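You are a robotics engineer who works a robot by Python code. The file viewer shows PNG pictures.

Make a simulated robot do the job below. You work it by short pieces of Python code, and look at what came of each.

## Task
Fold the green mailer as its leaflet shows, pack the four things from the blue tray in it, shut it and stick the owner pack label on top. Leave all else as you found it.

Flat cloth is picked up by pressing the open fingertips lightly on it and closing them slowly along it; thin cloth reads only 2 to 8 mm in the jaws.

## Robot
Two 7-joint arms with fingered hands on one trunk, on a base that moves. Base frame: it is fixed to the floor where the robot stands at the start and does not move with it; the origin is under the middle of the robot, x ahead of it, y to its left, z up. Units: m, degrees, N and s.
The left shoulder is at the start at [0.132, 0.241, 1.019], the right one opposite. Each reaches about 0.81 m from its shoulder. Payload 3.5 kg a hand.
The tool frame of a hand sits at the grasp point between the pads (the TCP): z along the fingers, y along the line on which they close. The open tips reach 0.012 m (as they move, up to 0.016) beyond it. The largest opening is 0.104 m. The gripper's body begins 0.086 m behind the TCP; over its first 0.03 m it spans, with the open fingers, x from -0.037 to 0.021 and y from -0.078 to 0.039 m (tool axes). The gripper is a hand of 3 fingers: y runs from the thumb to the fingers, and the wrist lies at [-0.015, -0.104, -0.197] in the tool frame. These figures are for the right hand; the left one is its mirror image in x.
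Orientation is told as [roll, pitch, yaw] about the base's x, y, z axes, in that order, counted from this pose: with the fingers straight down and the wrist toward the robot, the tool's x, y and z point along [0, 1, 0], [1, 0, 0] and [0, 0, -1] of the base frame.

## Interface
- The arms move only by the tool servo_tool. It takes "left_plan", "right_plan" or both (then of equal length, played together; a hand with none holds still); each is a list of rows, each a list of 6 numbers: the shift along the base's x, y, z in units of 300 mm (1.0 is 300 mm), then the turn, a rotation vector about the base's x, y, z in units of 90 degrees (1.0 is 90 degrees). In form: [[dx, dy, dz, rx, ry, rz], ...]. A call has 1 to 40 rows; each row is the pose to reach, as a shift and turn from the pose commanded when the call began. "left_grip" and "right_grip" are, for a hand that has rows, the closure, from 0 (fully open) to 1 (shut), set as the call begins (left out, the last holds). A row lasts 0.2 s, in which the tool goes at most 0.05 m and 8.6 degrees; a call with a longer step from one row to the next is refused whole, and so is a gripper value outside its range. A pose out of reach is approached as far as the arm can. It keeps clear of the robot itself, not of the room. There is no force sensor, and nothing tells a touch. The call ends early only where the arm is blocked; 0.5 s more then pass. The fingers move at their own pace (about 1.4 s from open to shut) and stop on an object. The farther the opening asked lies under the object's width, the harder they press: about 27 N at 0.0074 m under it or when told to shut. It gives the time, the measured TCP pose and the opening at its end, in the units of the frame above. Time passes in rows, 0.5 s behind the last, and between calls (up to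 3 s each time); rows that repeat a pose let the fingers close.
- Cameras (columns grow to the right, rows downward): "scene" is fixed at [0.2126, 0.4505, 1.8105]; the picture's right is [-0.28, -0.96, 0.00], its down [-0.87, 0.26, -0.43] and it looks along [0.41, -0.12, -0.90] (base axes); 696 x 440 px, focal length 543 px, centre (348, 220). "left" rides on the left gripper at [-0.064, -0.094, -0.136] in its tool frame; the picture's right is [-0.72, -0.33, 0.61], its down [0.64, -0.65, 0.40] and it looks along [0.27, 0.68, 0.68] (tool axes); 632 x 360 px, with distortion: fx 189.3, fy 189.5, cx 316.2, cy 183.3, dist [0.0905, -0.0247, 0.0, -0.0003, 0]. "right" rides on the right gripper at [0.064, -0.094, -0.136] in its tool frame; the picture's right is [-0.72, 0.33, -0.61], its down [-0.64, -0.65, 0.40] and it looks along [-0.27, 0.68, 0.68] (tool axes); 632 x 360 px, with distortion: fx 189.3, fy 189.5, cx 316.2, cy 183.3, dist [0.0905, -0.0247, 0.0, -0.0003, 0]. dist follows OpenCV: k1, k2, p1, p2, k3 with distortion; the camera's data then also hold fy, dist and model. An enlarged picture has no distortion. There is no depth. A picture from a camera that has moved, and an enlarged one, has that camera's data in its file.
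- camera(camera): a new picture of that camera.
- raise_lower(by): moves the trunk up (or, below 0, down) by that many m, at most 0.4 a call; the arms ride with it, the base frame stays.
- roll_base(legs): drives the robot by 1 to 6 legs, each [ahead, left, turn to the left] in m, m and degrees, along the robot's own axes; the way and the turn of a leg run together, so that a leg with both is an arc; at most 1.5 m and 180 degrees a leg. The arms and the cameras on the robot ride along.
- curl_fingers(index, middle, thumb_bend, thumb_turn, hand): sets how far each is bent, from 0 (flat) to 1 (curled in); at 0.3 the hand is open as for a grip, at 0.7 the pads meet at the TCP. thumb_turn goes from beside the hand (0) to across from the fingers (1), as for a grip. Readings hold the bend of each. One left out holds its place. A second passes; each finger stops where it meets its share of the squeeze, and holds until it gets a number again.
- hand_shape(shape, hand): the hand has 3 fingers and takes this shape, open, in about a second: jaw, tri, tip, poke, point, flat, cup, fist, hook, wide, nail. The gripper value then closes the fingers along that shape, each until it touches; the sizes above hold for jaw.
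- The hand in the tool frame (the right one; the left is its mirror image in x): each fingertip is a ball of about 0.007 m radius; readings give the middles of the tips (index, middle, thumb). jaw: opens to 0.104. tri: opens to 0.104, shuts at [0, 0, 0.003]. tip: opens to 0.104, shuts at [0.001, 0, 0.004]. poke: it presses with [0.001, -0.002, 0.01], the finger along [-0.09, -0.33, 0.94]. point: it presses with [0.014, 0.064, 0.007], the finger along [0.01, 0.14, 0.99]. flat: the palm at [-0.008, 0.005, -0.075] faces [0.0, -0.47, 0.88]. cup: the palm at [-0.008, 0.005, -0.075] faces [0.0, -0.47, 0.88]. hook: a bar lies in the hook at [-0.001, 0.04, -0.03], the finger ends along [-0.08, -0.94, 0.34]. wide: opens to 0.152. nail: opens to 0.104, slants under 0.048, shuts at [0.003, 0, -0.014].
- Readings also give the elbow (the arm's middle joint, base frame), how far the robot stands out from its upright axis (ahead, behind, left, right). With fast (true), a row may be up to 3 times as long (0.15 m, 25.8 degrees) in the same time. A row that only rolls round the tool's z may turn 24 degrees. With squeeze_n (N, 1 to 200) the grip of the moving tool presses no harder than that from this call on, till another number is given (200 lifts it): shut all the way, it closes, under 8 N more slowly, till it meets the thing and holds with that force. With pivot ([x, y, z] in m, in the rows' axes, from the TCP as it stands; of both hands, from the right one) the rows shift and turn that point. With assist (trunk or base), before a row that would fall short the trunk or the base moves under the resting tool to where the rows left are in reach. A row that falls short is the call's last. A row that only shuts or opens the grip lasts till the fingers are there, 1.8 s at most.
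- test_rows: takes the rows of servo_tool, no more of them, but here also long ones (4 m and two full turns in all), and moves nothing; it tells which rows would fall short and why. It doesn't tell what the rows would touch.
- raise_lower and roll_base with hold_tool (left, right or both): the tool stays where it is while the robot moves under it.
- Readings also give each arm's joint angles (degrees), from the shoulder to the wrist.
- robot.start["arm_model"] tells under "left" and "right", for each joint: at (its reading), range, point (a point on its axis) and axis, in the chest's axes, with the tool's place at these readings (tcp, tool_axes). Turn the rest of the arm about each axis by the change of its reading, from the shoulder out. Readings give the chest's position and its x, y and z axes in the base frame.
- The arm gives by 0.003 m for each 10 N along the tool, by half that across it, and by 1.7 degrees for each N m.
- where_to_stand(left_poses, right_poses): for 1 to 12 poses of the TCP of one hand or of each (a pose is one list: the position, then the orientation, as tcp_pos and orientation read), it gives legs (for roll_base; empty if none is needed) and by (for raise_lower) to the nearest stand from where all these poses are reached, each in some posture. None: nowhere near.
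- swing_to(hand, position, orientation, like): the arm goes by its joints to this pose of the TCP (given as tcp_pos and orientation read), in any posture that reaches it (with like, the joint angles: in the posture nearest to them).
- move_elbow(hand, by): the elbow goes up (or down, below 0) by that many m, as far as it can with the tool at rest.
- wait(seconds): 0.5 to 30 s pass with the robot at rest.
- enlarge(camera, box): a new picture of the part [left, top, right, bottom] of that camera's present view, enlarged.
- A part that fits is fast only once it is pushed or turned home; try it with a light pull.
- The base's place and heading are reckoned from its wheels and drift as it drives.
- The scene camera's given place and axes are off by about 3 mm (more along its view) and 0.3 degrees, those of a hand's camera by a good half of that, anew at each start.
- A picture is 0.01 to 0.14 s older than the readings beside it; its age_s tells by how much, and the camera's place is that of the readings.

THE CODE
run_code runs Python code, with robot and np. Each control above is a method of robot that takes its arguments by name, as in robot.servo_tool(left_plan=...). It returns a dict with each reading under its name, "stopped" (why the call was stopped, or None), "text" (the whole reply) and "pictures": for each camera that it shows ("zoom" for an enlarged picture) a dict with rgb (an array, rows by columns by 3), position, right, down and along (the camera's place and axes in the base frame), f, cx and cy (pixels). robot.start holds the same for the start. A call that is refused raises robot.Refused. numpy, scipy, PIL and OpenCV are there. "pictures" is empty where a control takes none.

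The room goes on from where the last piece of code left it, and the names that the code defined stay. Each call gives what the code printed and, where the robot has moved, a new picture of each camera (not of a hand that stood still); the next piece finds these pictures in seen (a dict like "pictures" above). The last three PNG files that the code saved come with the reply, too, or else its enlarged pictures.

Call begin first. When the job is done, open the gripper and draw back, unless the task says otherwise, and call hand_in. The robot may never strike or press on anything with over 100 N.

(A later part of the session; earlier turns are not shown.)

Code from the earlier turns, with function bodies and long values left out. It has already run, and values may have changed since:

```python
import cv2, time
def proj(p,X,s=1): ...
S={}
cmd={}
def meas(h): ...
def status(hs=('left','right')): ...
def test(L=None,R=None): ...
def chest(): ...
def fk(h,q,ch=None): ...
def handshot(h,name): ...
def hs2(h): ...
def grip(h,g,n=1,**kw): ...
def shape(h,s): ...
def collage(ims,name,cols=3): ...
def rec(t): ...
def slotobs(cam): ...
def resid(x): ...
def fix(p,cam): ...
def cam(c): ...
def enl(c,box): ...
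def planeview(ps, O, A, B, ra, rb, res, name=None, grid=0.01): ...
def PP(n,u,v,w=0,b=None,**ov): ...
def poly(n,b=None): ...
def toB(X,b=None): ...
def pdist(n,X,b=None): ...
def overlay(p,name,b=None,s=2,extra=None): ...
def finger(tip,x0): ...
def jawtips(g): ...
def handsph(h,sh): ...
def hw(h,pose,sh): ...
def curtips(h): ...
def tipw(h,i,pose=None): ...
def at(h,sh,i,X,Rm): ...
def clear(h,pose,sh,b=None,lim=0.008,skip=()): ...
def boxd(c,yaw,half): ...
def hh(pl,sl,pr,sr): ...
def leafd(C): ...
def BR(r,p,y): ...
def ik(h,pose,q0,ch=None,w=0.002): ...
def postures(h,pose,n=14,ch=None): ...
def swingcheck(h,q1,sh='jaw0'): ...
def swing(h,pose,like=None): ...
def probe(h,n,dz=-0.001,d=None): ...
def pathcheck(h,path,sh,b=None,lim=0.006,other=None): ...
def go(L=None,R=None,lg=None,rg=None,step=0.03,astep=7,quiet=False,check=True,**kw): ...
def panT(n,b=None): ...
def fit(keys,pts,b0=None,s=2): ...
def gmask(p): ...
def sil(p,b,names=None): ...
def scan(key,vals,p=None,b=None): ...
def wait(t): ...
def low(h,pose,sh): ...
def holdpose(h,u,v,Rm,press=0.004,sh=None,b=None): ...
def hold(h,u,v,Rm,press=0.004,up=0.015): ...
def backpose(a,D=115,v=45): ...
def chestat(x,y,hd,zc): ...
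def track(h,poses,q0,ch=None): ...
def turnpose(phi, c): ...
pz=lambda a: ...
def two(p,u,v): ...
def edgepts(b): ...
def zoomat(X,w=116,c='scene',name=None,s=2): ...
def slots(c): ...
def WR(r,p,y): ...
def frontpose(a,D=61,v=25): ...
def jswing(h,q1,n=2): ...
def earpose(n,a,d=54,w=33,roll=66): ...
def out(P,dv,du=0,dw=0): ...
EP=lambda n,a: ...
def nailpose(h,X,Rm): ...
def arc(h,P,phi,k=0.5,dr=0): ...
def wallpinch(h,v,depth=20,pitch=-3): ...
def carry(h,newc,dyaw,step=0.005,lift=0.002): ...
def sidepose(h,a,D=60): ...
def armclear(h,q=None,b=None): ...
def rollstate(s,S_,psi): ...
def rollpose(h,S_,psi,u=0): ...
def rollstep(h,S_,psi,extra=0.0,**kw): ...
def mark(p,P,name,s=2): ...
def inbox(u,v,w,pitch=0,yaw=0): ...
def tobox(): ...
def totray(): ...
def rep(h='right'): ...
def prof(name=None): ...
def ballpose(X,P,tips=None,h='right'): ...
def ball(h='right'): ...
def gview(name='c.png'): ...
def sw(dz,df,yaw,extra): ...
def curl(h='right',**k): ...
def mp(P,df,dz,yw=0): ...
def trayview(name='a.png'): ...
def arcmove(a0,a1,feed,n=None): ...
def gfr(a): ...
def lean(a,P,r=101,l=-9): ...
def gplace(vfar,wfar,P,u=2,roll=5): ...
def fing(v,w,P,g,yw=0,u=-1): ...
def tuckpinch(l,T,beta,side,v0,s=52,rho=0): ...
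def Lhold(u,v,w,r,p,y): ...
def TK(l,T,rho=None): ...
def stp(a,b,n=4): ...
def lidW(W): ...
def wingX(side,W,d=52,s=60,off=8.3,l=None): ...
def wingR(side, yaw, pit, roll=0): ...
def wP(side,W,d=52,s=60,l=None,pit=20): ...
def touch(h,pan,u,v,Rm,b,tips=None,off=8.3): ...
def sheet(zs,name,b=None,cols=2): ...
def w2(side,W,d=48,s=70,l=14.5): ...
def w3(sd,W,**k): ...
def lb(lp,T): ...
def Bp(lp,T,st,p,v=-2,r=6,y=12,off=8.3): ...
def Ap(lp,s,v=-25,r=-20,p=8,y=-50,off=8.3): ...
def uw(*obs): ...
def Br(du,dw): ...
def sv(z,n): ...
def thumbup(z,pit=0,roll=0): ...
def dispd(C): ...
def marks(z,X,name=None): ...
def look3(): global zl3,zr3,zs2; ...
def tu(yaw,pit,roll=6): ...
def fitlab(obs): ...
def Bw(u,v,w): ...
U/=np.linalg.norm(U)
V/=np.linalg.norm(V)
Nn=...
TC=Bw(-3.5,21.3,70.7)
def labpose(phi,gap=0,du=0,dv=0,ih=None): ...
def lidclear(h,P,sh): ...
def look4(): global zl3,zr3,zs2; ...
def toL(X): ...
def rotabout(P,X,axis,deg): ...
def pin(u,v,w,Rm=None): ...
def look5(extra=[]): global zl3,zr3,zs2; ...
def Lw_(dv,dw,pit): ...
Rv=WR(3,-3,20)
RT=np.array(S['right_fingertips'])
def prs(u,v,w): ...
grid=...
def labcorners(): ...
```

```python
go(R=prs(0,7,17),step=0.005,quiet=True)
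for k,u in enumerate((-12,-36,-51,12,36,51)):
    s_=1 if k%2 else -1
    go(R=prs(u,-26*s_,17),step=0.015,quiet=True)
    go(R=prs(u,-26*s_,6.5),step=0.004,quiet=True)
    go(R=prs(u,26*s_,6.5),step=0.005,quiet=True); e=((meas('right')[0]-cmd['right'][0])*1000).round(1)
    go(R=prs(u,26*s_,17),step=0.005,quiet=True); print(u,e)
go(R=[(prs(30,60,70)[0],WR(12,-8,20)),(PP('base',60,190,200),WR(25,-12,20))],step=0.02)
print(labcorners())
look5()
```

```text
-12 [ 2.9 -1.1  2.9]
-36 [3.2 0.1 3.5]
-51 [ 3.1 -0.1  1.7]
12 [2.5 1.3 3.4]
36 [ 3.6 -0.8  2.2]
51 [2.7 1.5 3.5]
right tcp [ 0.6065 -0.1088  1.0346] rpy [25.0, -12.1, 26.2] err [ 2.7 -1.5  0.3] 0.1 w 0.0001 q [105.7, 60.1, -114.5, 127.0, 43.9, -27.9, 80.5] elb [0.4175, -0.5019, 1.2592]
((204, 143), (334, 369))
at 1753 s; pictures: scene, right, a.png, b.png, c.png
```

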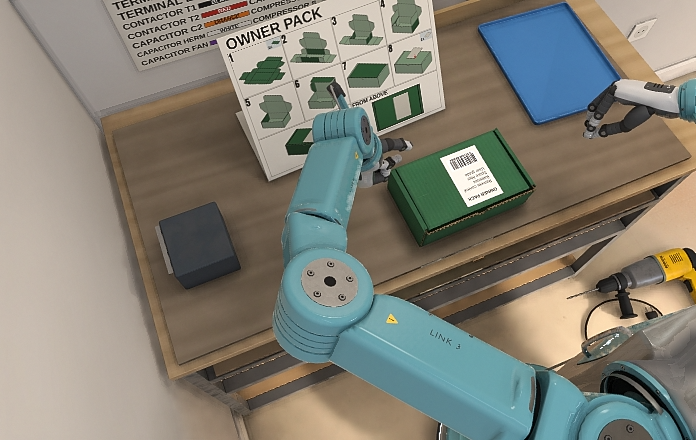

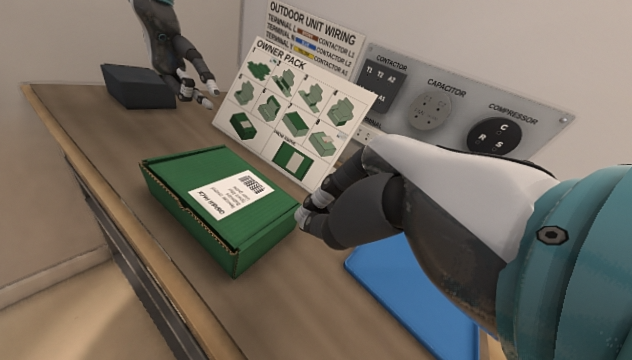

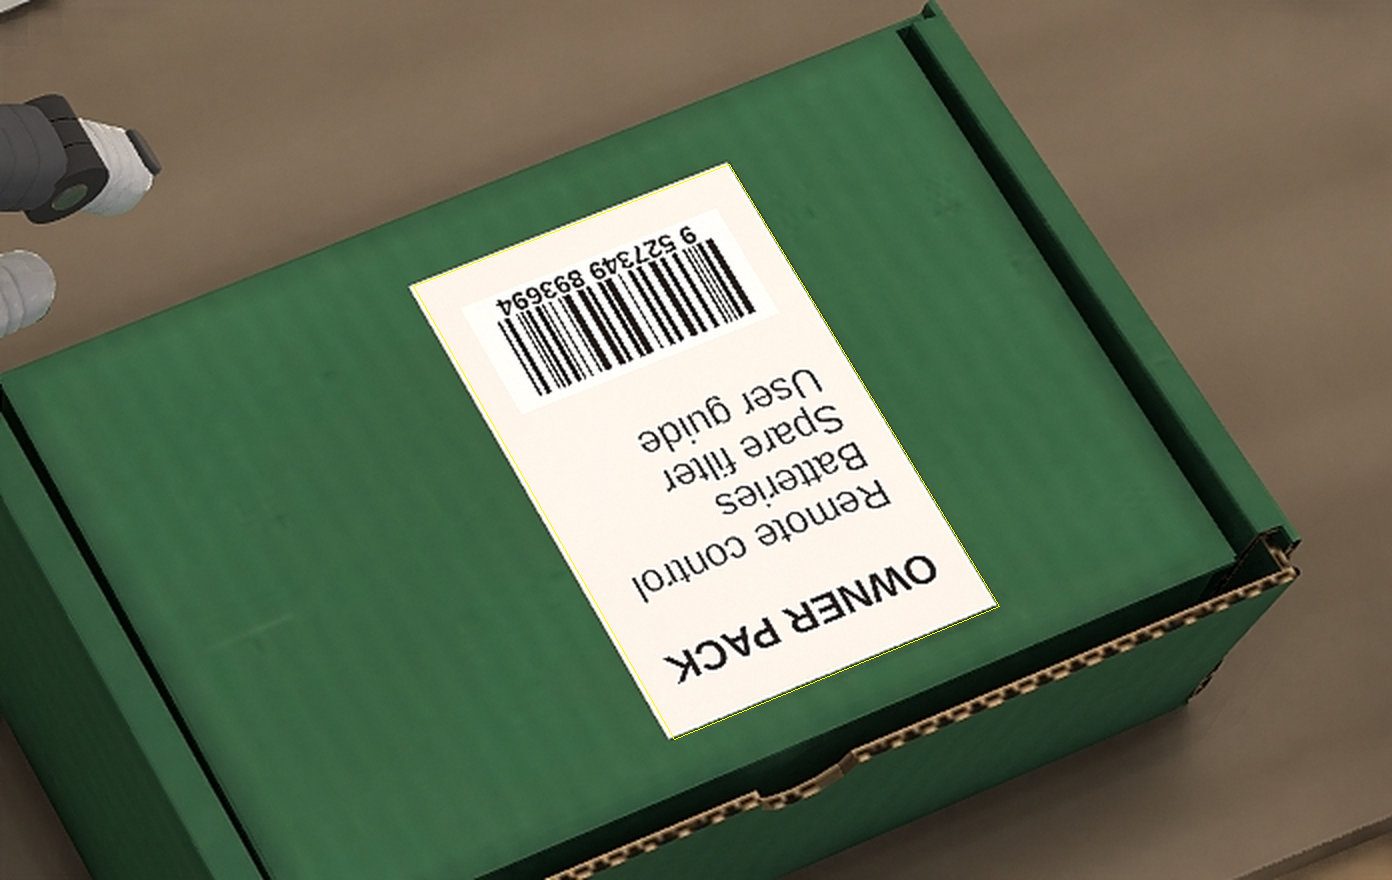

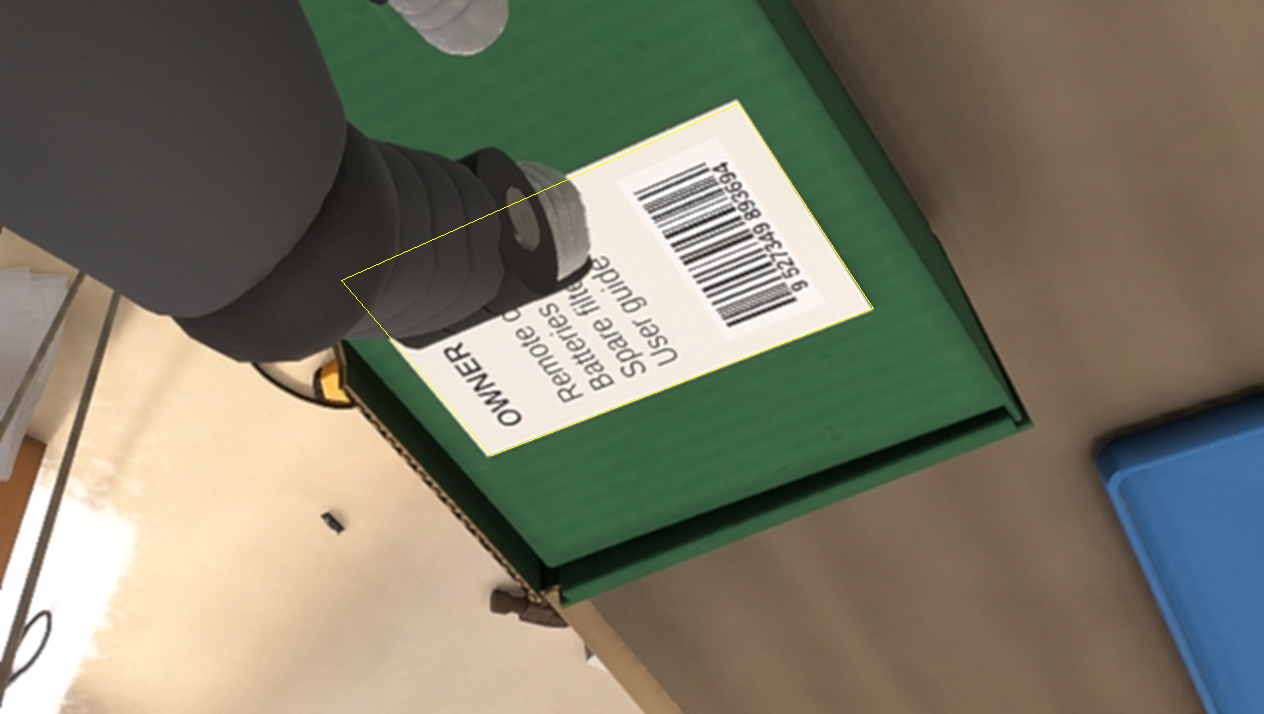

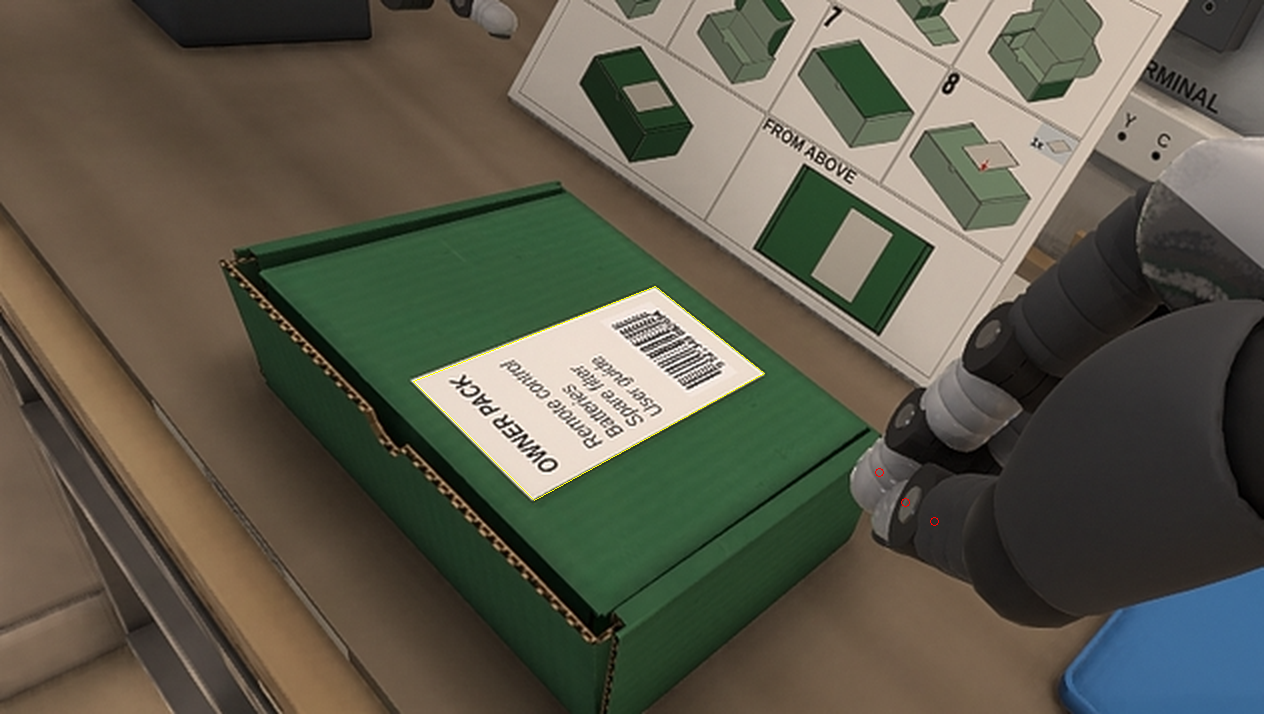

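```python
LP=[(np.array([0.60,0.36,1.08]),tu(-45,20,-5))]
RP=[(np.array([0.56,-0.24,1.10]),WR(20,-12,15))]
pathcheck('left',LP,'jaw0',lim=0.03); pathcheck('right',RP,'jaw0',lim=0.03)
go(L=LP,R=RP,step=0.02)
shape('left','jaw'); grip('left',0); grip('right',0)
wait(30)
ps=cam('scene'); p0=robot.start['pictures']['scene']
sheet([p0,ps],'a.png')
sv(enl('scene',[375,115,555,255]),'b.png')
print(labcorners(),S['left_grip_width'],S['right_grip_width'])
```

```text
left clear: {} 
right clear: {} 
left tcp [0.6004 0.3599 1.0797] rpy [13.4, 69.1, 155.2] err [ 0.4 -0.1 -0.3] 0.3 w 0.0193 q [121.8, 82.3, -117.4, 106.6, -70.3, 58.5, -23.5] elb [0.2034, 0.508, 1.2561]
right tcp [ 0.5634 -0.2408  1.0998] rpy [20.0, -12.2, 21.3] err [ 3.4 -0.8 -0.2] 0.2 w 0.0001 q [127.4, 91.8, -117.8, 138.6, 78.5, -42.0, 42.1] elb [0.268, -0.5704, 1.2383]
((204, 143), (334, 369)) 0.1029 0.0968
at 1794 s; pictures: scene, right, left, a.png, b.png
```

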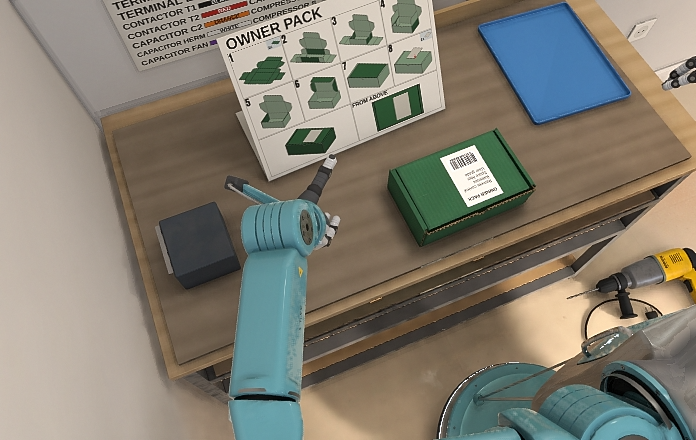

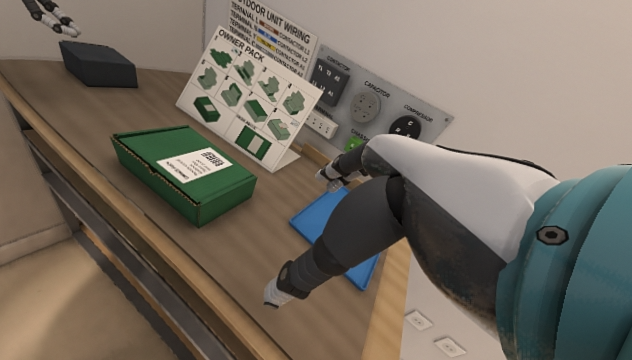

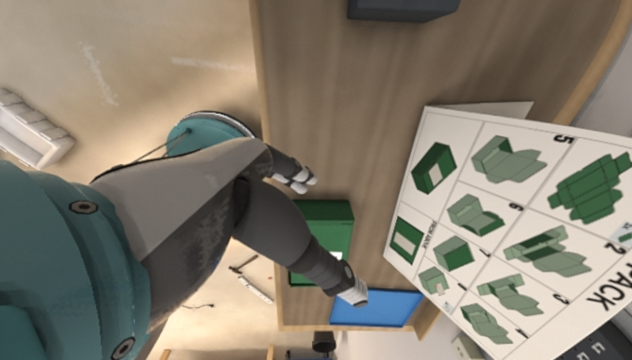

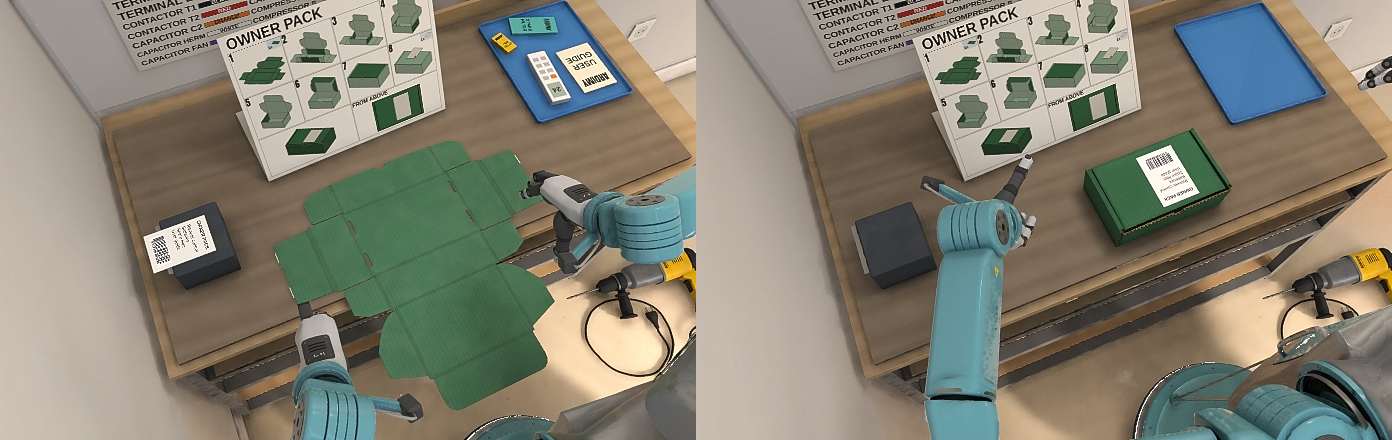

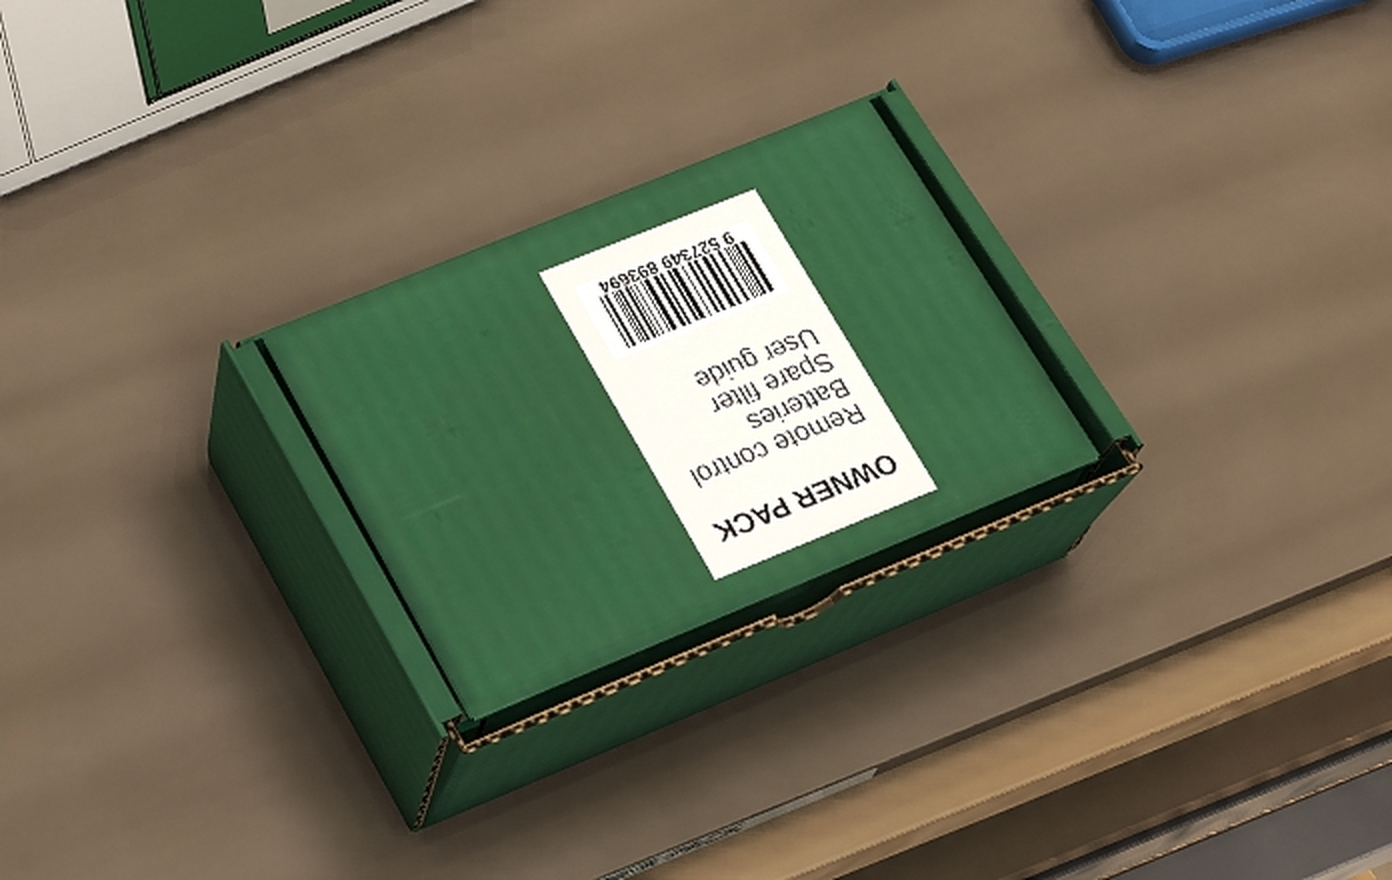

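Request:
hand_in()

```text
Handed in.
```

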